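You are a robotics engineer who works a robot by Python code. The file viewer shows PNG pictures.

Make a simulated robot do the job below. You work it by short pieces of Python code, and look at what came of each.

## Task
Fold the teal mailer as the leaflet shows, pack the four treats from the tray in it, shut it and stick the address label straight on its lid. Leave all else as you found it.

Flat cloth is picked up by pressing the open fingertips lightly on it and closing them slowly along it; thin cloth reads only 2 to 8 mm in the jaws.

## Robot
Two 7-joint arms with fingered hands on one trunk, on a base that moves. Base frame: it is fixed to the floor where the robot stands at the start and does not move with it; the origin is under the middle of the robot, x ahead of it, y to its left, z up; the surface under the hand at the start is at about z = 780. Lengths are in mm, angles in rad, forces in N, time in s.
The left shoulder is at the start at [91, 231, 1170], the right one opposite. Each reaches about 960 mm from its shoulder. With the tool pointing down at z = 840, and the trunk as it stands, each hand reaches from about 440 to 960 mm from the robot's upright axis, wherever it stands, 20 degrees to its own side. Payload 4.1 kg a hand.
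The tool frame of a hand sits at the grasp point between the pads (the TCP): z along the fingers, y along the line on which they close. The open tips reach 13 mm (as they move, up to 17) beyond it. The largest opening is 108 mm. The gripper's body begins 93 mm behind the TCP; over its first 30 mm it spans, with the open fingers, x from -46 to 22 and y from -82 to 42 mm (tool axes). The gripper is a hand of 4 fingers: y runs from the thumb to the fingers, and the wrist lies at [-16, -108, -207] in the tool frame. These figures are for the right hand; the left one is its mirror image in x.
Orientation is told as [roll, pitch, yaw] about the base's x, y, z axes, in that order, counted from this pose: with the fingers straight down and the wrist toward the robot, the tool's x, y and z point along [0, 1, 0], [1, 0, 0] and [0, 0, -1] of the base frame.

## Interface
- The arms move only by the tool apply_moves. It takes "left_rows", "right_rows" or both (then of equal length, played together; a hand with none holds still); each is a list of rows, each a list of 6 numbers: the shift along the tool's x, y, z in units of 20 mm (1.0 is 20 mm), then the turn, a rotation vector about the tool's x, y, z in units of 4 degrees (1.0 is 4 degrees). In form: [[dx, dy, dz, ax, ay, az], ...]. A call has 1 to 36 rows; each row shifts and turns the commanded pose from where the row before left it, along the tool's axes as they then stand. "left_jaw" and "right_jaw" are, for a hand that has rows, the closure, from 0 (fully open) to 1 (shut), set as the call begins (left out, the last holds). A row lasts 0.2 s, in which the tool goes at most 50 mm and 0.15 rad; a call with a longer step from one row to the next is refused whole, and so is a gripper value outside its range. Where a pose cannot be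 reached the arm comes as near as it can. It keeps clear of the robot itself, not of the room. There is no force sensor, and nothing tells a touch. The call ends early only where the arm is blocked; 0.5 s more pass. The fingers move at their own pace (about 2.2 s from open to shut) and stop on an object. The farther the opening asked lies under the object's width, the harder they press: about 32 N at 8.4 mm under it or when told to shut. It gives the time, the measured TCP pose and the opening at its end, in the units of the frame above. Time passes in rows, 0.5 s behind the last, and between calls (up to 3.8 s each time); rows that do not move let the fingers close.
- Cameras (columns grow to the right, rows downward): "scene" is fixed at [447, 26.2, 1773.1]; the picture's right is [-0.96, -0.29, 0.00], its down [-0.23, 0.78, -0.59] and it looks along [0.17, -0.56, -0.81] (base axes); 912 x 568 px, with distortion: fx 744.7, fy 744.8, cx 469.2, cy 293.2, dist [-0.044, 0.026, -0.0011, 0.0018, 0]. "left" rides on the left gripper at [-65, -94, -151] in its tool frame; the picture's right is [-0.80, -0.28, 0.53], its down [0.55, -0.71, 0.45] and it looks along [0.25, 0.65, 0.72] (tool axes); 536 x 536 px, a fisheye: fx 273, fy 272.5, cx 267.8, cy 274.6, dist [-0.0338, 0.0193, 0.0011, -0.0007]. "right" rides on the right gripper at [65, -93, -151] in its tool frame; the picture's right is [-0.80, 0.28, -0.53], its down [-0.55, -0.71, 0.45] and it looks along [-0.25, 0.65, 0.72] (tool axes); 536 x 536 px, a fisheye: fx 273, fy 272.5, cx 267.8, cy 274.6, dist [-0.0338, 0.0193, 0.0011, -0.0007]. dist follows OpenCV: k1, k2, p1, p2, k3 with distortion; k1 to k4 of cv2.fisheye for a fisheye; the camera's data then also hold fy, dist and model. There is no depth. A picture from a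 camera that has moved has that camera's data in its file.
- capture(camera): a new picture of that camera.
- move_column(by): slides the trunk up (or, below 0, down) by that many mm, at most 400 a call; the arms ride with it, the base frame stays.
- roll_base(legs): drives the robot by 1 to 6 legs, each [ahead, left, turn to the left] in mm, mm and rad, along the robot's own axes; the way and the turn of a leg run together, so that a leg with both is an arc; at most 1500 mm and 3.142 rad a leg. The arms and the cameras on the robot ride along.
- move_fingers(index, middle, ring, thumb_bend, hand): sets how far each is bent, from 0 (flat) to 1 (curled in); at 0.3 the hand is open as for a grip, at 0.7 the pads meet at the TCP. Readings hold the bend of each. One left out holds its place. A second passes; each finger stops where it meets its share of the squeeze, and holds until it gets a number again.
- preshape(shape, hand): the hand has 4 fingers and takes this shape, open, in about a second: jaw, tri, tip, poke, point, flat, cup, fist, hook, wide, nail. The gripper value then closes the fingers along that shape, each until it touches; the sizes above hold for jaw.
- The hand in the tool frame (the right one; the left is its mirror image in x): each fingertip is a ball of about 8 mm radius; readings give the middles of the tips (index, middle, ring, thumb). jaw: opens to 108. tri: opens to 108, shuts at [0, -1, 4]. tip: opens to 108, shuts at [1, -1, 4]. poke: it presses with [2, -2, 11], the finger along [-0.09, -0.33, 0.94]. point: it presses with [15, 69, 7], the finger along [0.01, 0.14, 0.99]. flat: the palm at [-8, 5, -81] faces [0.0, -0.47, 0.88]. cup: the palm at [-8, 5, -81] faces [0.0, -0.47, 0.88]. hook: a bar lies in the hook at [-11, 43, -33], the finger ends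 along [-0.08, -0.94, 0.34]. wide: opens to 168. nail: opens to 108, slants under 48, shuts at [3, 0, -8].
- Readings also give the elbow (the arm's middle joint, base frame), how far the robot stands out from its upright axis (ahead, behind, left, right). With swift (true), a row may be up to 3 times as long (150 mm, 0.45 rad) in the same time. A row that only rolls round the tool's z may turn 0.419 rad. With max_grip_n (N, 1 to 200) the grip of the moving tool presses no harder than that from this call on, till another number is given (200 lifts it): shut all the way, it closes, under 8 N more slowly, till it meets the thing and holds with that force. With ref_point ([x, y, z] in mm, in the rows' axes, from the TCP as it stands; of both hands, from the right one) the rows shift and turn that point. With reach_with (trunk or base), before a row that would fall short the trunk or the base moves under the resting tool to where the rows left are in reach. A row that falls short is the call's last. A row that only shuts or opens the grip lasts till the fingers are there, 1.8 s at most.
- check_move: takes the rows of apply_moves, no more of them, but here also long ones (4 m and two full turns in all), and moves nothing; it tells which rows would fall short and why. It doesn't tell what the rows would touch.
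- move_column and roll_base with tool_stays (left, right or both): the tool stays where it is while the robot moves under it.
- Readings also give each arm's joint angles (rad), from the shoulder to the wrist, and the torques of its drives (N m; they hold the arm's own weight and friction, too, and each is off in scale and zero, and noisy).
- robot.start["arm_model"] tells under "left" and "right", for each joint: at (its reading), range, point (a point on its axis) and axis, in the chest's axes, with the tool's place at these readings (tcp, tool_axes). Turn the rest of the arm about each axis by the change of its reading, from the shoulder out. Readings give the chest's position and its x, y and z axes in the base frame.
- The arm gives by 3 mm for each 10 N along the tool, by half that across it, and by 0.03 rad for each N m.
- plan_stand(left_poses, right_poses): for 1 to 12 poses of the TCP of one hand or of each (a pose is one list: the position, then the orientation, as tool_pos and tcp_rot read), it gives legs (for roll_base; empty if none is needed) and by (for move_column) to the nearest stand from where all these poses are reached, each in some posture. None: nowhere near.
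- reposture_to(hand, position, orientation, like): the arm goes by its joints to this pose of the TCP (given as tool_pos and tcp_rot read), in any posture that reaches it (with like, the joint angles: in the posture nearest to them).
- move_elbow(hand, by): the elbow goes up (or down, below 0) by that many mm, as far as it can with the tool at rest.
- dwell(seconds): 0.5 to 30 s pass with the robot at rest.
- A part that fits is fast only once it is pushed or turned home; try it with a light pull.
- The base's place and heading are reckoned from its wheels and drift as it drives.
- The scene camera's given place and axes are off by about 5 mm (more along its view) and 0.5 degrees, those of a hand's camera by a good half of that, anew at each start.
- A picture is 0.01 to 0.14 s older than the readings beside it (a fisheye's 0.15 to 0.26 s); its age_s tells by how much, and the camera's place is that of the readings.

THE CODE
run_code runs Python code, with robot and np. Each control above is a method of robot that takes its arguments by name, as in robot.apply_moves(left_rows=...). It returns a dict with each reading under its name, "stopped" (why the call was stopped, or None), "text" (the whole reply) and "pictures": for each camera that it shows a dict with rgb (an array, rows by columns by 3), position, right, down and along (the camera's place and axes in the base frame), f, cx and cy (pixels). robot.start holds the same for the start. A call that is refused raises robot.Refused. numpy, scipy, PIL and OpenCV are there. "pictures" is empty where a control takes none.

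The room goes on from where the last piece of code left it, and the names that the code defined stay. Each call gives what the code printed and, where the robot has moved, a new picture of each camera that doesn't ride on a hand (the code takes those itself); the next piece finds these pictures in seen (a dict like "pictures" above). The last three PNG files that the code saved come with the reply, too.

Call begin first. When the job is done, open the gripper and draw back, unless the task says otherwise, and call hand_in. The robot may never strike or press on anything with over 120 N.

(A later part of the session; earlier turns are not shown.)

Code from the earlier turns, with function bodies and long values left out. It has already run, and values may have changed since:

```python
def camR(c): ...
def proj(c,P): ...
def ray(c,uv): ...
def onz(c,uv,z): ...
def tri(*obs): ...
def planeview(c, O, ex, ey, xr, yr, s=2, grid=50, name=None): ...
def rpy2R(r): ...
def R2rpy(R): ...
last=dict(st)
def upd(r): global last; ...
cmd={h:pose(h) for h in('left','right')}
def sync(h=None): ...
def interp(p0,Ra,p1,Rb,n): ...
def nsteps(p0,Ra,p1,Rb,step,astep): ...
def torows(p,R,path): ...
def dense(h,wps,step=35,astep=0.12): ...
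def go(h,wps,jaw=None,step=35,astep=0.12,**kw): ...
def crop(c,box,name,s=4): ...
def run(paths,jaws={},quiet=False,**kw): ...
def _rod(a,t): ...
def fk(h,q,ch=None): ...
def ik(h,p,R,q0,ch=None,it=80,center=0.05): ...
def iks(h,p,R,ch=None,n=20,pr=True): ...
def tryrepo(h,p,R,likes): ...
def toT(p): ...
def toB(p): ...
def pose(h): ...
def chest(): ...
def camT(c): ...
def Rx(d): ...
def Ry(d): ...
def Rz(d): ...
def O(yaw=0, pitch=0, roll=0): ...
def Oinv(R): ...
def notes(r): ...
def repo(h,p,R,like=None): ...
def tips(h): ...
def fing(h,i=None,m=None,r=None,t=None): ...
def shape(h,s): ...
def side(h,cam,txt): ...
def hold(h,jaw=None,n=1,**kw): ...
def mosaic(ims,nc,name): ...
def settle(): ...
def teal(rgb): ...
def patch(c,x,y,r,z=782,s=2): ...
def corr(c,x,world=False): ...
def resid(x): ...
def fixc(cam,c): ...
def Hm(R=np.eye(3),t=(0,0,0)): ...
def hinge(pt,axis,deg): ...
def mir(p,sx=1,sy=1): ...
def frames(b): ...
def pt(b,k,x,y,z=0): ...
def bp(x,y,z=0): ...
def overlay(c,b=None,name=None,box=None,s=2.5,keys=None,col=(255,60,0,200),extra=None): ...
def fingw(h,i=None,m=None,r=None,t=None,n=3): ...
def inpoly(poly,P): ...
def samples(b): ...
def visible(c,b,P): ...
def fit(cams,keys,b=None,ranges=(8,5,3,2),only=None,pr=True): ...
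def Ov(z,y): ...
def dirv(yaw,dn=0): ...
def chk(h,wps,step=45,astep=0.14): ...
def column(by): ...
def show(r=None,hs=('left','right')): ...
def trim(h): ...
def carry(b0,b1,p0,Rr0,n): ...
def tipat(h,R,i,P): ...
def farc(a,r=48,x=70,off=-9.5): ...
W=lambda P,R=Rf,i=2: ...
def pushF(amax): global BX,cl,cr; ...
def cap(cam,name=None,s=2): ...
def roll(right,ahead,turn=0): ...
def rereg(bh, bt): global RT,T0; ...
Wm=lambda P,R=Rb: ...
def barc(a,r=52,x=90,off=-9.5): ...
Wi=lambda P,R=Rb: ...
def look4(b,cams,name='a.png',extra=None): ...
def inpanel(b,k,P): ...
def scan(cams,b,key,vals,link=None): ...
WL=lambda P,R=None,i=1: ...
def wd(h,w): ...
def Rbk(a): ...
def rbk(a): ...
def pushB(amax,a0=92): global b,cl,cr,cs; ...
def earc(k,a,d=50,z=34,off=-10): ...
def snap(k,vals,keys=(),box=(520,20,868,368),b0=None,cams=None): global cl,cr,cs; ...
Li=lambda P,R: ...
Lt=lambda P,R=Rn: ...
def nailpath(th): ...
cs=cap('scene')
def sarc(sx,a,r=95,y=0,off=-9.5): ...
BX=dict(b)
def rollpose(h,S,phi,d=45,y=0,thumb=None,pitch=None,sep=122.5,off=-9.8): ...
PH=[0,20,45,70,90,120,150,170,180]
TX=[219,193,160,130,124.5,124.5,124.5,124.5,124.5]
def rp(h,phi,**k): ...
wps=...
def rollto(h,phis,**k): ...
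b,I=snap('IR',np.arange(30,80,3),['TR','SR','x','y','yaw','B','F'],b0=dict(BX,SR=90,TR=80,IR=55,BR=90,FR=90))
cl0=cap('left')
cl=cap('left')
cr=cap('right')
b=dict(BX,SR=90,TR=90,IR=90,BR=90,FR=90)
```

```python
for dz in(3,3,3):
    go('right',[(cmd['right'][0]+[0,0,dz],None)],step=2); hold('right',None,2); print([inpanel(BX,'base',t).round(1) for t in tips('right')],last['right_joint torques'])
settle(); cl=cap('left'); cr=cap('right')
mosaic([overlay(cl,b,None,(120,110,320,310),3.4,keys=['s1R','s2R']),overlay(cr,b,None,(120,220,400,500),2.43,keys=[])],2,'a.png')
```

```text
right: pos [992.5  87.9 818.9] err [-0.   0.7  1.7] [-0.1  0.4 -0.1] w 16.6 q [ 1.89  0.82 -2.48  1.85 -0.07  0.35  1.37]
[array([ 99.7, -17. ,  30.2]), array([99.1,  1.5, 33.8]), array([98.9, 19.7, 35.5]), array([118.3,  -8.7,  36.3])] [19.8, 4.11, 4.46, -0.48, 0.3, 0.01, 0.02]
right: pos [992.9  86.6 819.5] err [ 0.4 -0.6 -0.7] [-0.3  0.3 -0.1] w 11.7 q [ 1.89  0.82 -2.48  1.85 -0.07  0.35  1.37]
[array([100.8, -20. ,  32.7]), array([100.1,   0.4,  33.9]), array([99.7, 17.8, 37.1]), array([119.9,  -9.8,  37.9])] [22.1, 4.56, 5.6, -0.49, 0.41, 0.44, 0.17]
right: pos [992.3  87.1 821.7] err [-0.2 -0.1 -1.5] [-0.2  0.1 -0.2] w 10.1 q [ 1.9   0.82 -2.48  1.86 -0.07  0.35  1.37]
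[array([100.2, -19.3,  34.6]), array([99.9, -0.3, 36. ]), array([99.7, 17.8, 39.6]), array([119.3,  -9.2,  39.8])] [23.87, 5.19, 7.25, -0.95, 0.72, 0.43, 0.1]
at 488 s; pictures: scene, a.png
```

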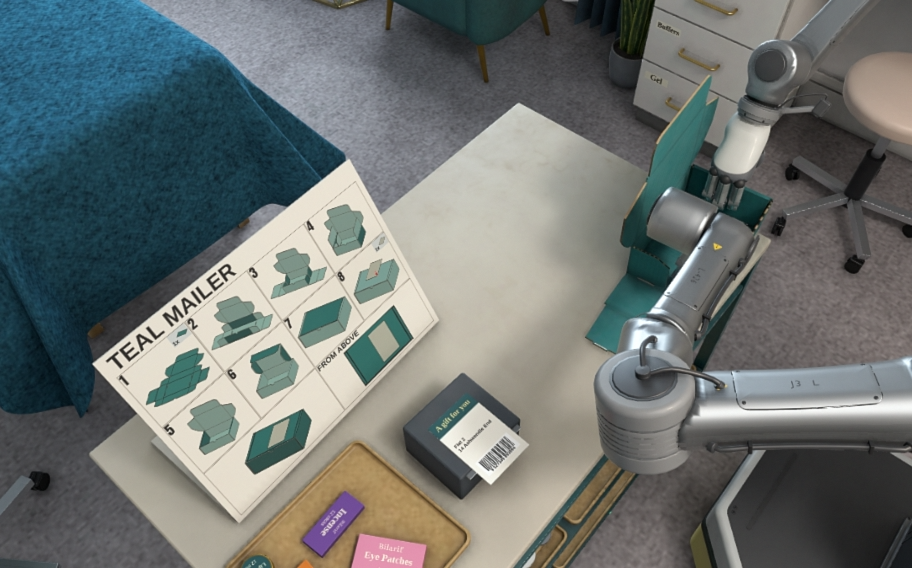

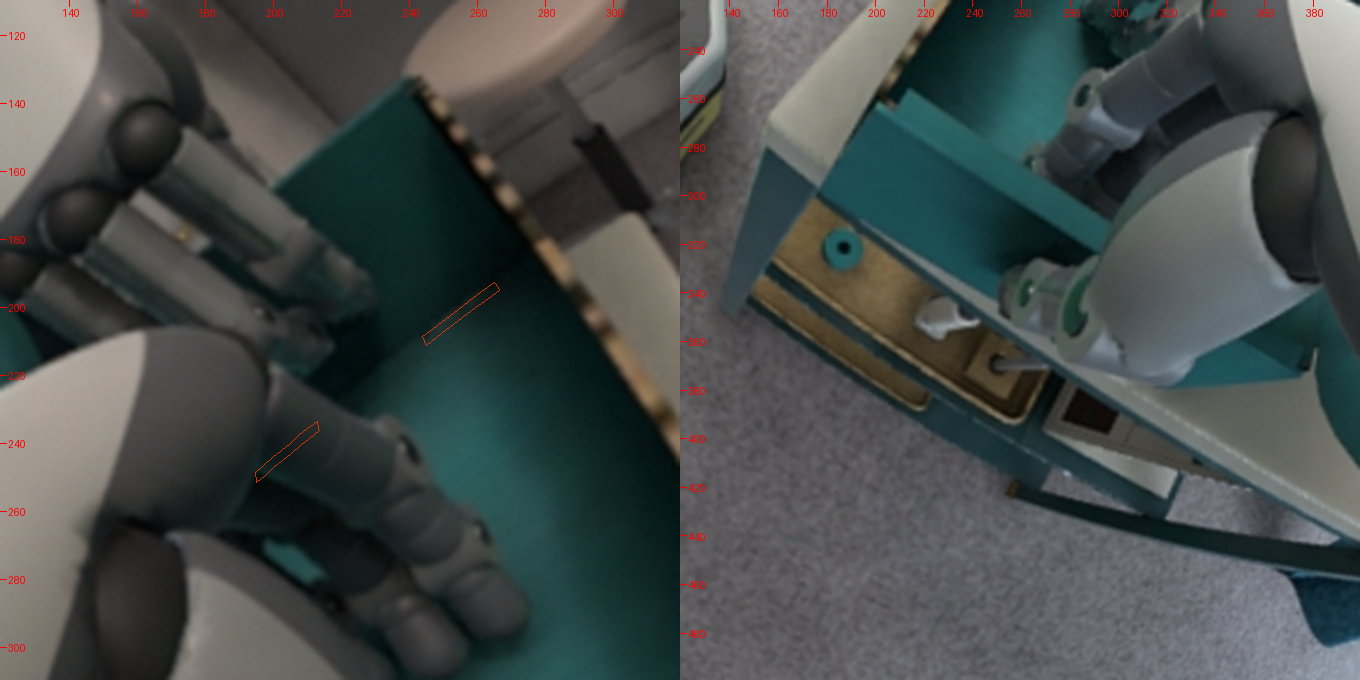

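```python
go('right',[(cmd['right'][0]-[0,0,6],None)],step=2)
hold('right',0.85,1); hold('right',0.6,1); hold('right',None,2)
print([inpanel(BX,'base',t).round(1) for t in tips('right')])
go('right',[(cmd['right'][0]+[0,0,90],None)],step=15)
upd(robot.dwell(seconds=2))
b,I=snap('SR',np.arange(80,100,2),['x','y','yaw','B','F'],b0=dict(BX,SR=90,TR=90,IR=90,BR=90,FR=90))
mosaic([overlay(cl,b,None,(120,110,320,310),3.4,keys=[]),overlay(cr,b,None,(120,220,400,500),2.43,keys=[])],2,'a.png')
```

```text
right: pos [991.7  87.7 817.4] err [-0.8  0.5  0.2] [-0.1  0.2 -0.2] w 10.1 q [ 1.89  0.82 -2.48  1.85 -0.07  0.34  1.37]
[array([ 83.6, -18.2,  24.1]), array([84. , -0.5, 25.1]), array([81.3, 18.1, 28.2]), array([141.2,  -8.7,  34.7])]
right: pos [994.1  85.8 905.1] err [ 1.6 -1.4 -2.1] [-0.1  0.1 -0.2] w 42.9 q [ 2.    0.94 -2.37  1.84 -0.35  0.53  1.69]
{'SR': 89.8, 'x': 881.2, 'y': 86.2, 'yaw': 5.8, 'B': 88.2, 'F': 87.7} n 987 med 0.62
at 496 s; pictures: scene, a.png
```

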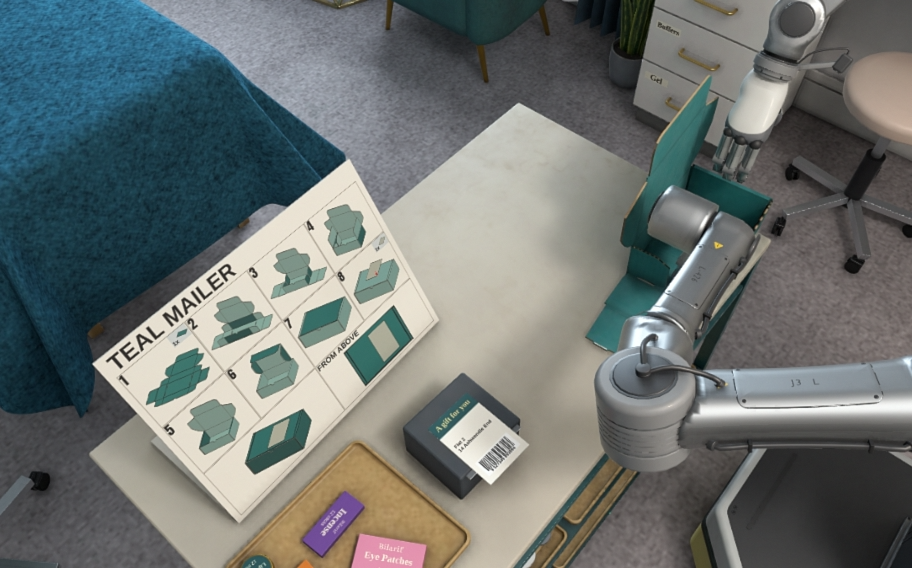

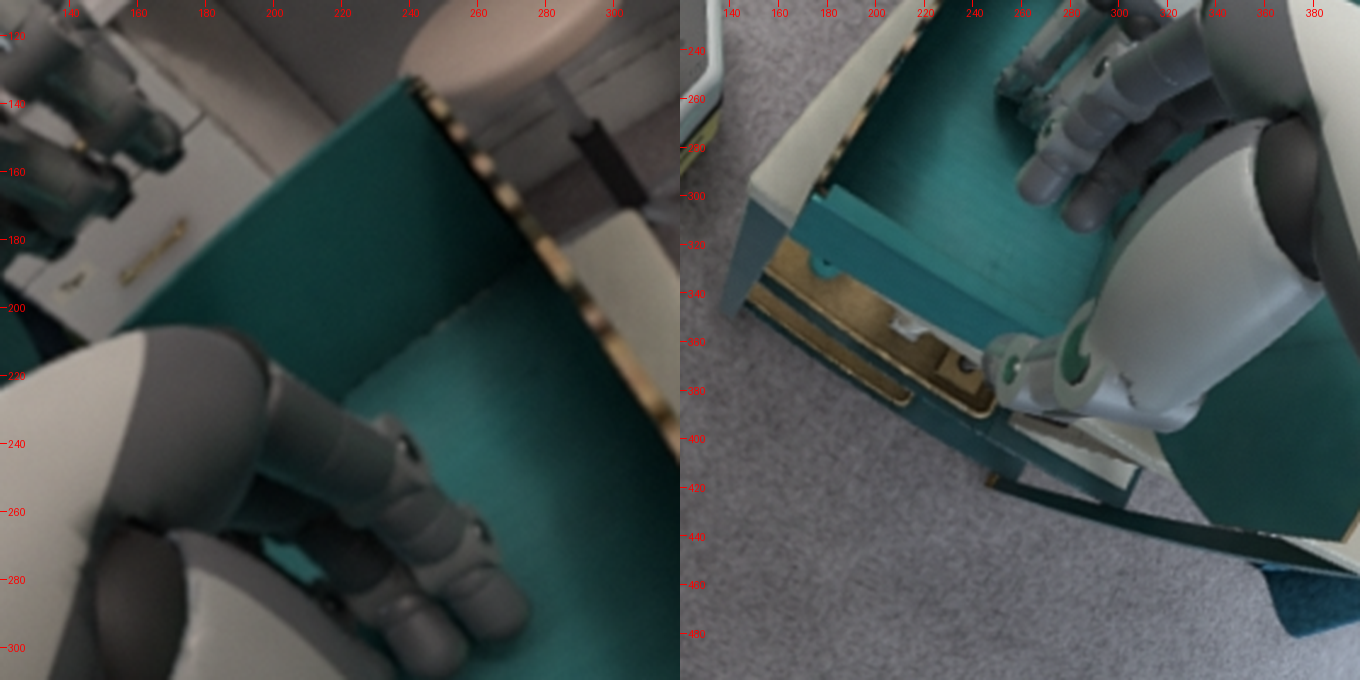

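```python
BX=dict(b)
Rh=O(BX['yaw']+90,0)
go('right',[(bp(110.3,-9,100),Rh)]); trim('right')
go('right',[(bp(110.3,-9,42),Rh)],step=15)
hold('right',1.0,1,max_grip_n=20); hold('right',None,2); print(last['right_grip_width'])
go('left',[(bp(-48,-12,30),None,10),(bp(-48,-12,115),None),([680,30,950],O(-62,10))])
p0,Rr0=cmd['right']; b1=dict(BX,x=862,y=76,yaw=28)
path=carry(BX,b1,p0+[0,0,1],Rr0,20)
r=robot.check_move(right_rows=torows(*cmd['right'],path)); print(r['text'])
if 'every row' in r['text']:
    run({'right':path})
    b,I=snap('yaw',np.arange(22,32,1.),['x','y','B','F'],b0=b1)
    mosaic(I,2,'a.png')
```

```text
right: pos [992.3  88.5 880.2] err [ 0.5  0.1 -1.8] [-0.4  0.1  0.1] w 42.9 q [ 1.78  1.04 -2.21  1.82 -0.33  0.53  1.56]
right: pos [990.3  89.5 824.8] err [-1.6  1.1  0.8] [0.4 0.3 0.1] w 42.9 q [ 1.66  0.99 -2.19  1.79 -0.34  0.45  1.5 ]
2.9
left: pos [682.3  32.5 953.2] err [2.3 2.5 3.2] [-0.  -0.1 -0.2] w 53.5 q [ 1.06  1.58 -1.13  2.52  1.41 -0.56  0.2 ]
every row is in reach
right fingertips at the last pose, as now bent (base frame): [[305.0, -938.0, 822.0], [322.0, -938.0, 822.0], [341.0, -937.0, 826.0], [314.0, -959.0, 823.0]]
right: pos [962.1 120.3 825.8] err [-1.5  0.5  0.8] [ 0.2 -0.2 -0.5] w 3.9 q [ 1.65  0.82 -2.12  1.51 -0.34  0.82  1.27]
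{'yaw': 27.5, 'x': 864.5, 'y': 74.8, 'B': 87.0, 'F': 89.2} n 645 med 0.8
at 511 s; pictures: scene, a.png
```

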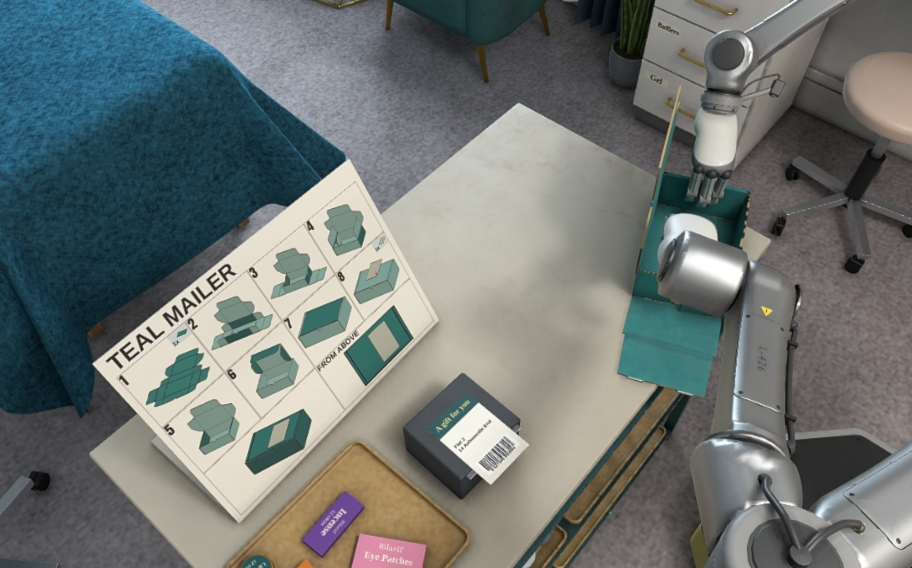

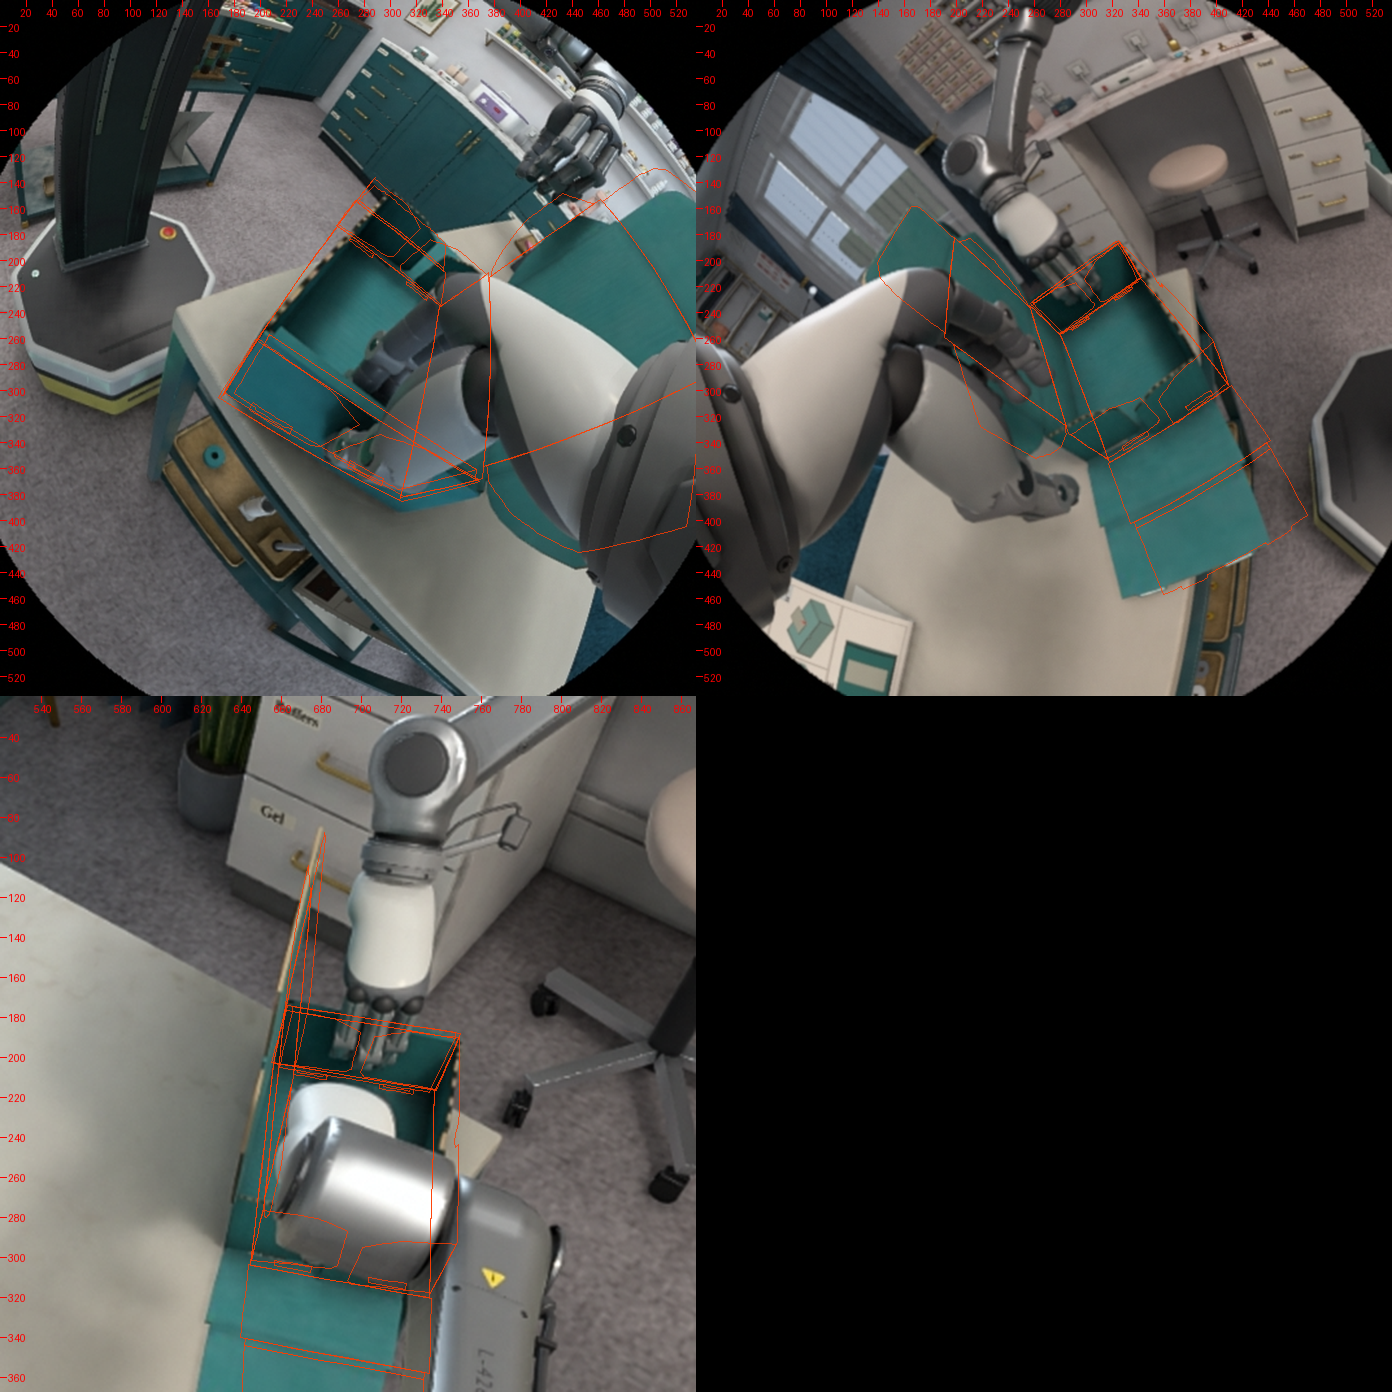

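```python
go('left',[([640,10,915],O(-62,10)),([540,-10,900],O(-62,10))],step=20)
b,I=snap('yaw',np.arange(18,32,1.),['x','y','B','F'],b0=dict(b1,x=860,y=84))
b=fit([cs,cl,cr],['x','y','yaw','B','F','z','rol'],b,ranges=(10,6,4,3))
look4(b,[cl,cr,cs])
```

```text
left: pos [538.2  -5.3 901.8] err [-1.8  4.7  1.8] [ 0.1 -0.2 -0.2] w 53.5 q [ 0.54  1.89 -0.75  2.36  2.24 -0.48 -0.78]
{'yaw': 22.0, 'x': 860.0, 'y': 85.0, 'B': 87.1, 'F': 89.6} n 1246 med 0.62
{'x': 860.6, 'y': 85.3, 'yaw': 22.0, 'B': 87.2, 'F': 89.6, 'z': 782.8, 'rol': -0.3} n 1412 med 0.83
at 514 s; pictures: scene, a.png
```

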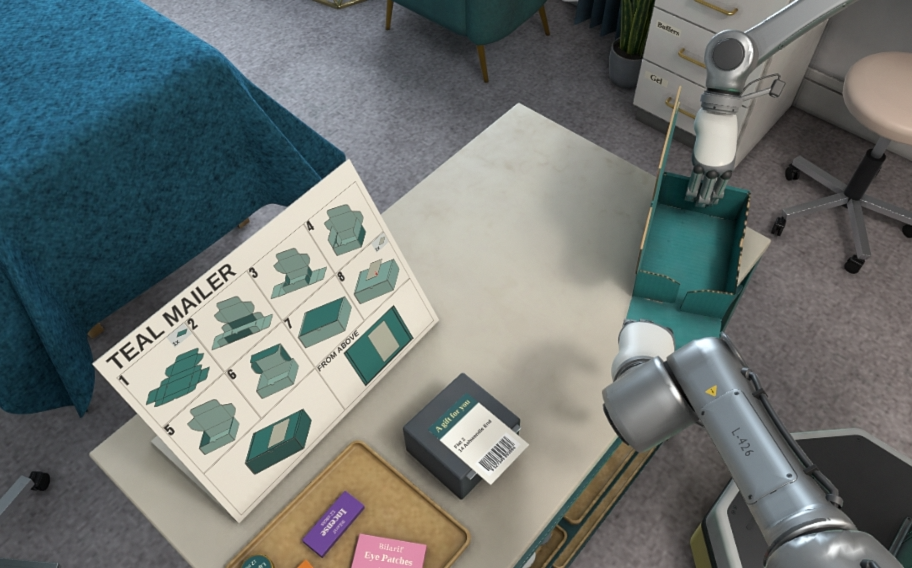

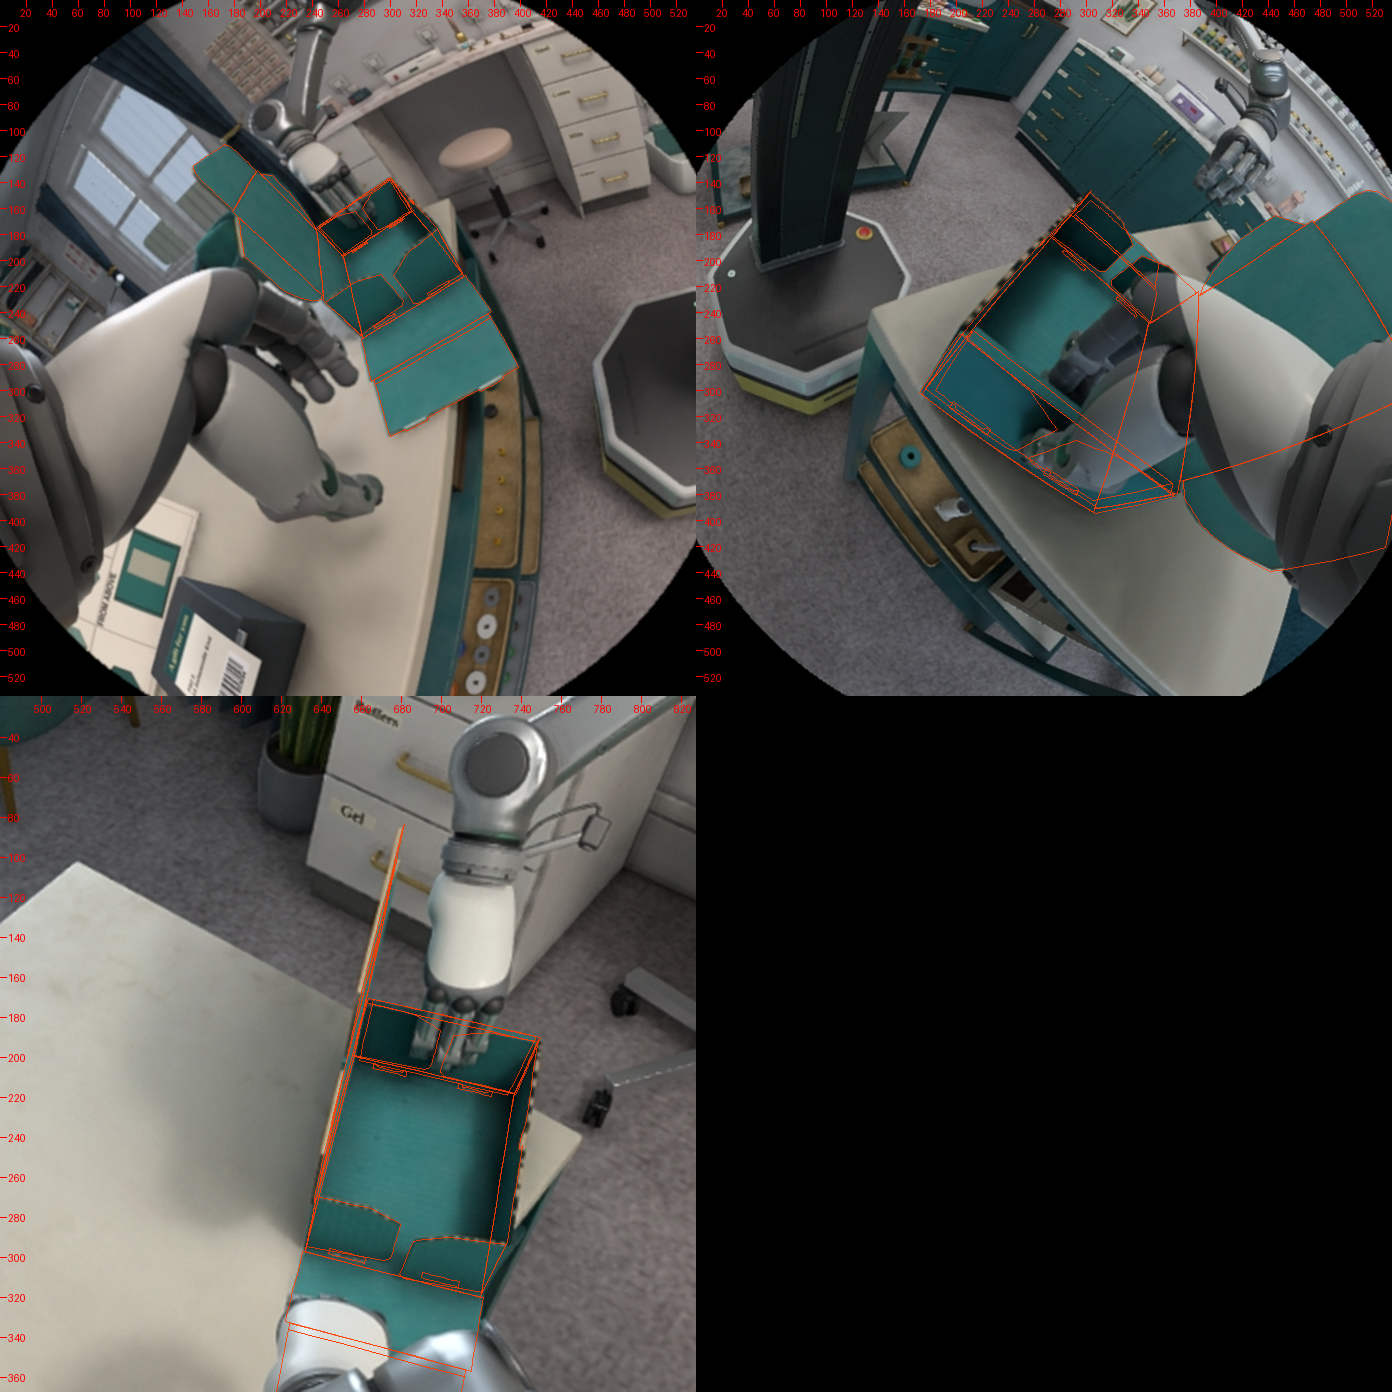

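```python
go('right',[(cmd['right'][0]+[0,-23,0],None)],step=6)
hold('right',0.85,1); hold('right',0.6,1); hold('right',None,1)
go('right',[(cmd['right'][0]+[0,0,85],None)],step=15)
b,I=snap('yaw',np.arange(18,32,1.),['x','y','B','F'],b0=dict(b,y=63,z=782,rol=0))
BX=fit([cs,cl,cr],['x','y','yaw','B','F'],b,ranges=(8,6,4,3))
column(60); roll(0,-80)
cl=cap('left');cr=cap('right');cs=cap('scene')
bh=fit([cl,cr],['x','y','yaw'],BX,ranges=(6,4,3,2)); bs=fit([cs],['x','y','yaw'],BX,ranges=(6,4,3,2))
look4(bh,[cl,cr,cs])
```

```text
right: pos [961.4  97.8 825.8] err [-2.2  1.   0.8] [ 0.2 -0.2 -0.5] w 4.1 q [ 1.67  0.86 -2.13  1.61 -0.37  0.77  1.31]
right: pos [963.4  98.2 911.3] err [-0.2  1.4  1.3] [ 0.2 -0.3 -0.4] w 39.6 q [ 1.82  0.93 -2.1   1.65 -0.36  0.88  1.4 ]
{'yaw': 20.8, 'x': 860.5, 'y': 65.2, 'B': 87.2, 'F': 89.8} n 1338 med 0.54
{'x': 860.5, 'y': 65.3, 'yaw': 20.9, 'B': 87.3, 'F': 89.5} n 1573 med 0.75
left: pos [539.6  -5.3 961.2] err [-0.4  4.7  1.2] [-0.1 -0.2 -0.2] w 53.5 q [ 0.52  1.88 -0.74  2.36  2.22 -0.48 -0.77]
right: pos [961.3  98.4 970.5] err [-2.3  1.5  0.5] [ 0.1 -0.2 -0.5] w 39.6 q [ 1.81  0.93 -2.11  1.65 -0.35  0.88  1.39]
[] None [ 874.8 -522.5 1182.2]
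{'x': 861.1, 'y': 66.4, 'yaw': 20.8} n 781 med 0.69
{'x': 859.8, 'y': 64.8, 'yaw': 20.8} n 536 med 0.58
at 524 s; pictures: scene, a.png
```

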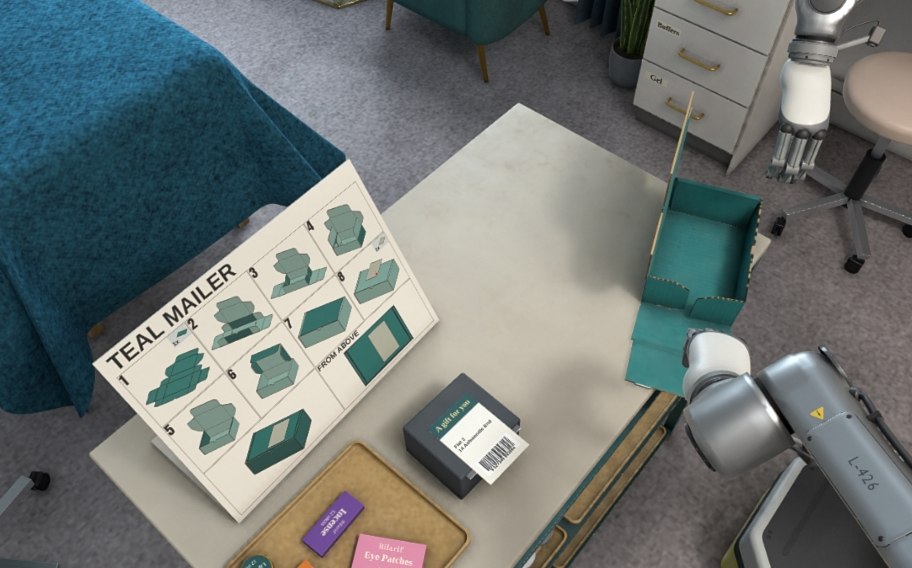

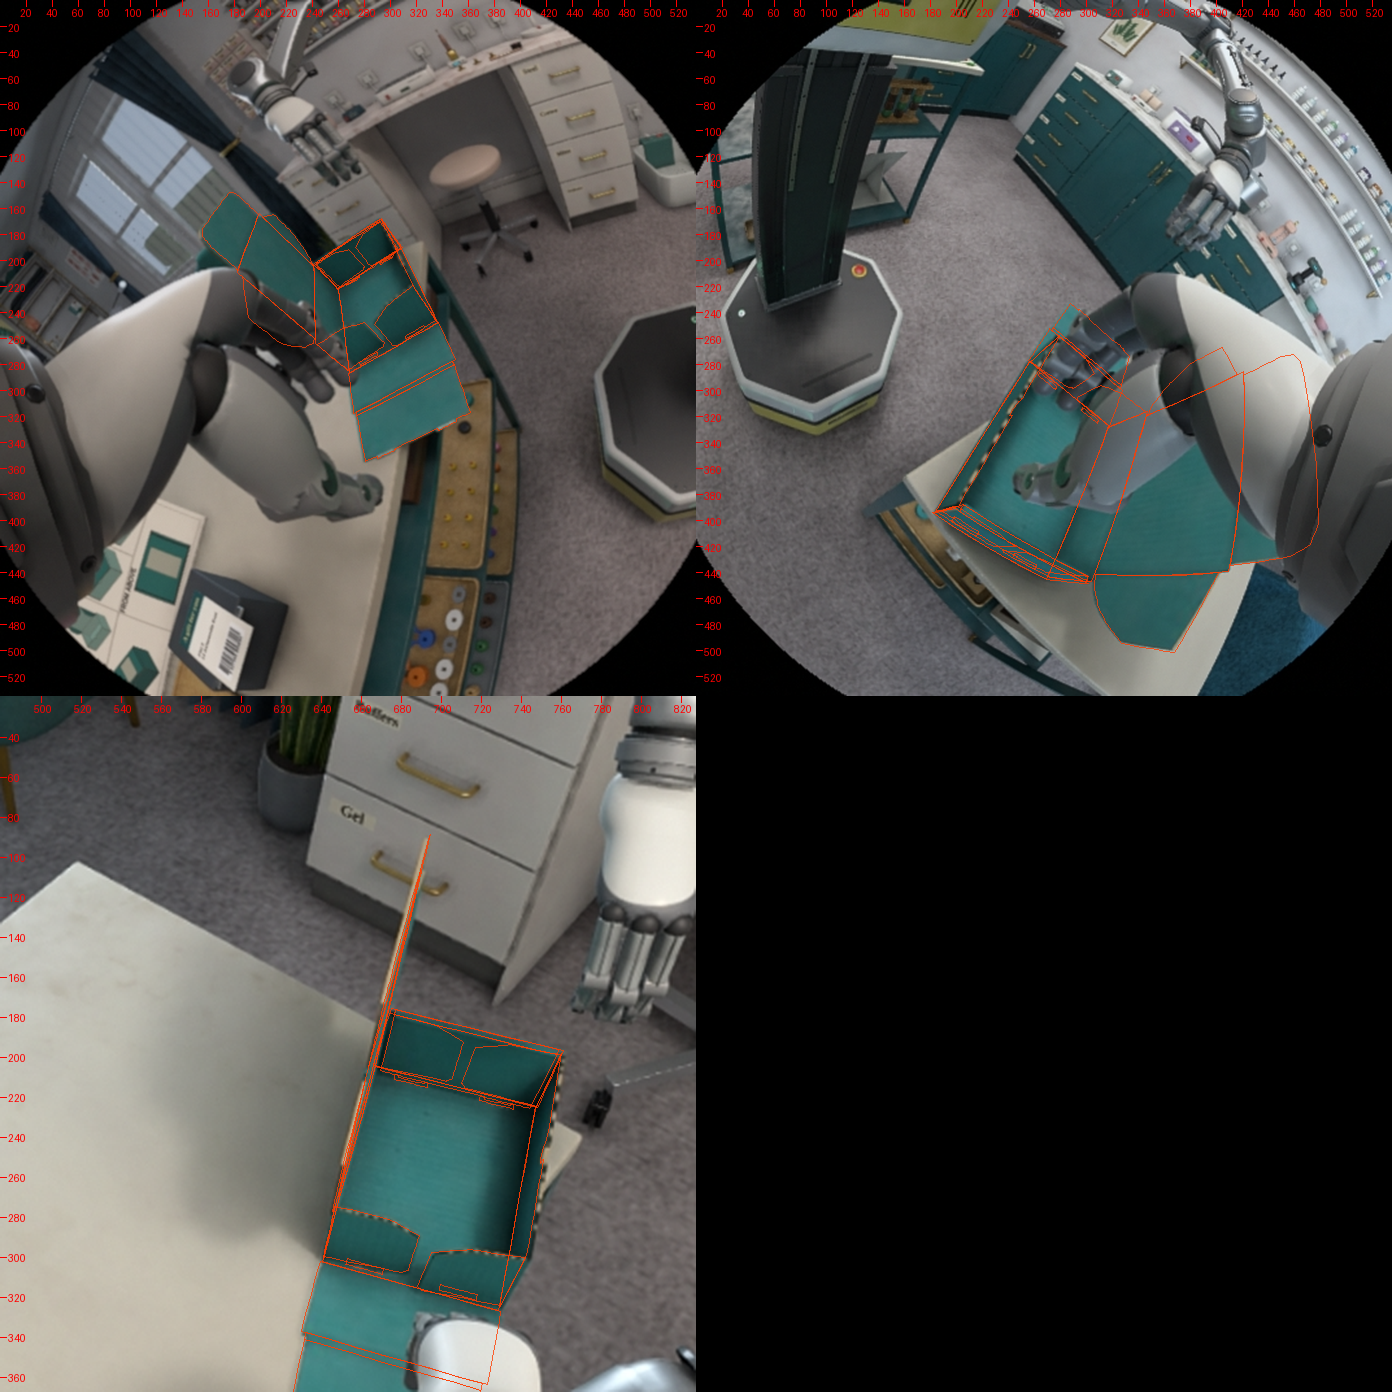

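```python
BX=dict(bh)
Rrp=O(BX['yaw']+90,1)
go('right',[(bp(45,-12,130),Rrp)],jaw=0.5); go('right',[(bp(45,-12,45),Rrp)]); trim('right')
go('right',[(bp(45,-12,5),Rrp)],step=10); print(tips('right').round(1),last['right_joint torques'])
shape('left','flat'); settle(); fing('left',0,0,0,None); settle(); FL=np.array(last['left_fingertips']); print(FL)
Lm=lambda P,R: (np.asarray(P)-R@FL[1],R)
Rs0=O(-60,38)
wps=[Lm(bp(-295,-50,90),O(-60,25)),Lm(bp(-295,-46,-28),Rs0),Lm(bp(-208,-42,-26),Rs0)+(15,)]
arc=[Lm(sarc(-1,a,y=-42+a*0.25),O(-60-a*0.1,38-a*0.12)) for a in range(0,93,4)]
for w in wps[1:]+arc[2:5:2]: print((w[0]+FL@w[1].T).round())
r=chk('left',wps+arc[::4])
```

```text
right: pos [909.   69.7 911.3] err [ 1.6 -1.4 -0.7] [-0.2 -0.5  0.1] w 49.8 q [ 1.69  0.74 -2.09  1.43 -0.28  0.81  1.41]
right: pos [907.1  72.  828.1] err [-0.3  0.9  1.1] [-0.  -0.1 -0. ] w 49.8 q [ 1.54  0.67 -2.08  1.34 -0.29  0.74  1.33]
right: pos [907.7  70.2 796.1] err [ 0.3 -1.   9.1] [ 0.3 -0.5 -0.2] w 52.7 q [ 1.49  0.63 -2.08  1.29 -0.29  0.73  1.3 ]
[[878.1  51.  790.9]
 [872.6  67.9 793.2]
 [865.1  84.1 795.6]
 [940.   85.  792.5]] [15.73, 6.34, 0.79, -2.31, -0.93, -1.5, -0.41]
[[-13.2 102.6 -26.2]
 [ 10.7 115.4 -21.3]
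 [ 36.8 104.8 -26.5]
 [-13.9  54.1 -30. ]]
[[ 602. -108.  750.]
 [ 602.  -81.  754.]
 [ 578.  -64.  752.]
 [ 567. -129.  723.]]
[[682. -74. 752.]
 [681. -47. 756.]
 [658. -30. 754.]
 [647. -95. 725.]]
[[680. -72. 782.]
 [680. -45. 786.]
 [657. -28. 784.]
 [645. -93. 756.]]
[[680. -70. 795.]
 [681. -43. 799.]
 [658. -25. 797.]
 [644. -90. 770.]]
20 every row is in reach
left fingertips at the last pose, as now bent (base frame): [[269.0, -677.0, 872.0], [292.0, -691.0, 873.0], [318.0, -680.0, 873.0], [269.0, -632.0, 852.0]]
at 532 s; pictures: scene
```

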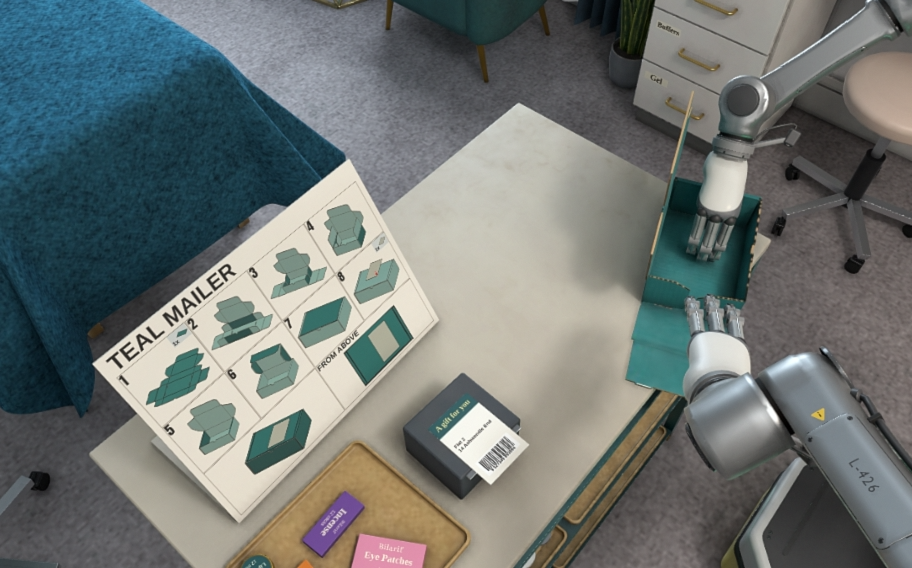

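```python
go('right',[(cmd['right'][0]+[0,0,2],None)],quiet=True)
go('left',wps); trim('left')
go('left',arc)
b,I=snap('SL',np.arange(70,100,2),['TL','x','y','yaw'],b0=dict(BX,TL=4,IL=4))
go('left',[Lm(sarc(-1,a,y=-42+a*0.25),O(-60-a*0.1,38-a*0.12)) for a in range(86,45,-6)]+[Lm(bp(-290,-20,85),O(-65,30))+(20,)])
shape('left','jaw'); settle(); hold('left',0,1)
b,I2=snap('SL',np.arange(35,75,2),['x','y','yaw'],b0=dict(b,TL=0,IL=0))
mosaic([I[0],I[2],I2[0],I2[2]],2,'a.png'); print(last['left_fingertips'])
```

```text
left: pos [619.1 -92.  668.1] err [-0.3  2.8 -0.1] [0.4 0.1 0.1] w 35.0 q [-0.09  0.94 -0.44  1.78  2.35 -0.61 -1.72]
left: pos [670.6 -36.6 805.6] err [-1.9  0.3 -0.4] [-0.5 -0.2  0.3] w 35.0 q [ 0.52  1.31 -0.98  2.14  2.03 -0.3  -0.99]
{'SL': 90.4, 'TL': 2.8, 'x': 859.7, 'y': 65.9, 'yaw': 21.1} n 1059 med 0.77
left: pos [ 520.6 -102.5  790.9] err [-0.  0.  0.] [-0.2 -0.2  0.3] w 35.0 q [-0.15  1.33 -0.27  1.94  2.47 -0.7  -1.54]
{'SL': 60.5, 'x': 859.9, 'y': 65.8, 'yaw': 20.9} n 1096 med 0.5
[[-9.6, 61.6, 4.5], [9.6, 62.2, 4.2], [28.2, 61.5, 0.1], [7.4, -60.4, 2.0]]
at 548 s; pictures: scene, a.png
```

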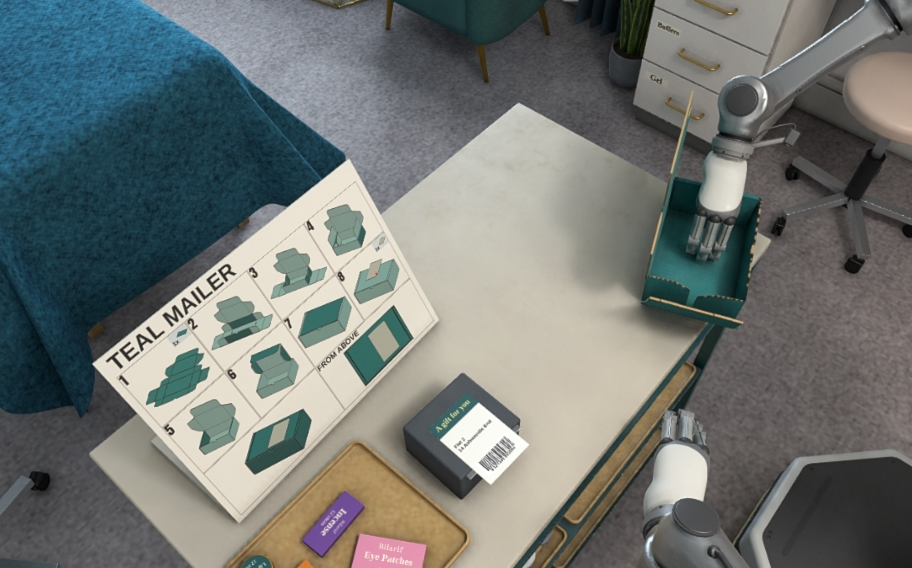

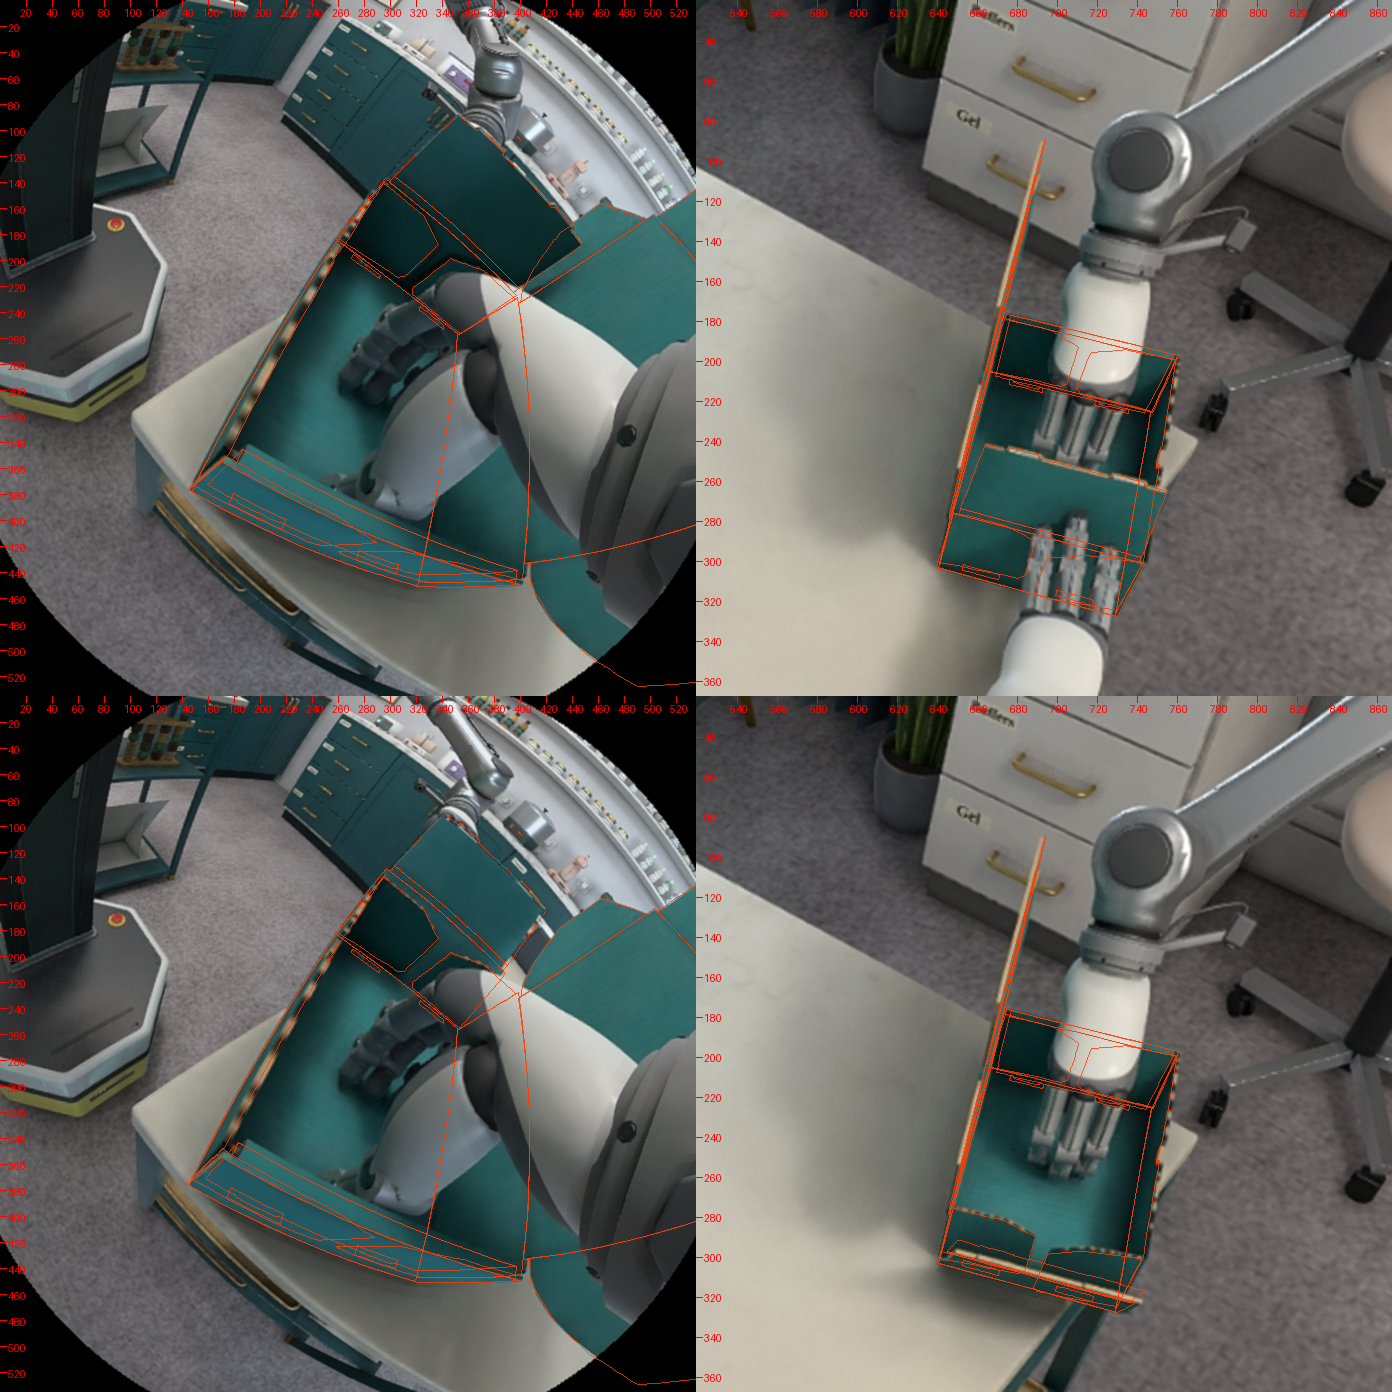

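```python
BX=dict(b)
TZ=[48,50,50,48,47,46,42,40,39]
def rp(h,phi,**k): return rollpose(h,90,phi,d=np.interp(phi,[140,150,165,180],[45,44,39,36]),thumb=(np.interp(phi,PH,TX),np.interp(phi,PH,TZ)),**k)
wps=[rollpose('left',54,0,pitch=42,off=-30)[:2]]+[rollpose('left',S,0,pitch=42-(S-50)*0.1)[:2] for S in range(55,91,5)]
r=chk('left',wps+[rp('left',phi)[:2] for phi in PH])
if 'every row' in r['text']:
    go('left',wps[:1]); trim('left')
    go('left',wps[1:])
    rollto('left',range(10,121,10))
    b,I=snap('IL',np.arange(20,80,3),['TL','SL','x','y','yaw','B','F'],b0=dict(BX,SL=90,TL=65,IL=55,FL=90))
    mosaic(I,2,'a.png')
```

```text
25 every row is in reach
left fingertips at the last pose, as now bent (base frame): [[290.0, -779.0, 810.0], [309.0, -780.0, 810.0], [327.0, -781.0, 814.0], [311.0, -658.0, 828.0]]
left: pos [621.7 -37.9 826.1] err [-0.5 -3.2  0.6] [-0.4  0.1  0.1] w 105.5 q [ 0.09  1.14 -0.37  1.93  2.43 -0.7  -1.45]
left: pos [700.4  -2.3 870.9] err [-0.4  2.3  0.9] [ 0.1 -0.4 -0.1] w 105.0 q [ 0.4   1.2  -0.67  2.09  2.21 -0.42 -1.11]
left: pos [773.5  26.2 838.4] err [-0.7  2.8 -0.4] [ 0.4 -0.2 -0.2] w 45.8 q [ 1.7   0.95 -2.17  2.07  2.41  0.19 -0.83]
[array([-64.4, -15.6,  59.7]), array([-63.7,   2.5,  60.6]), array([-68.9,  21.3,  62.6]), array([-123.4,   -2.4,   46. ])]
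{'IL': 37.6, 'TL': 78.9, 'SL': 89.1, 'x': 859.2, 'y': 66.0, 'yaw': 20.7, 'B': 88.3, 'F': 90.0} n 820 med 0.69
at 566 s; pictures: scene, a.png
```

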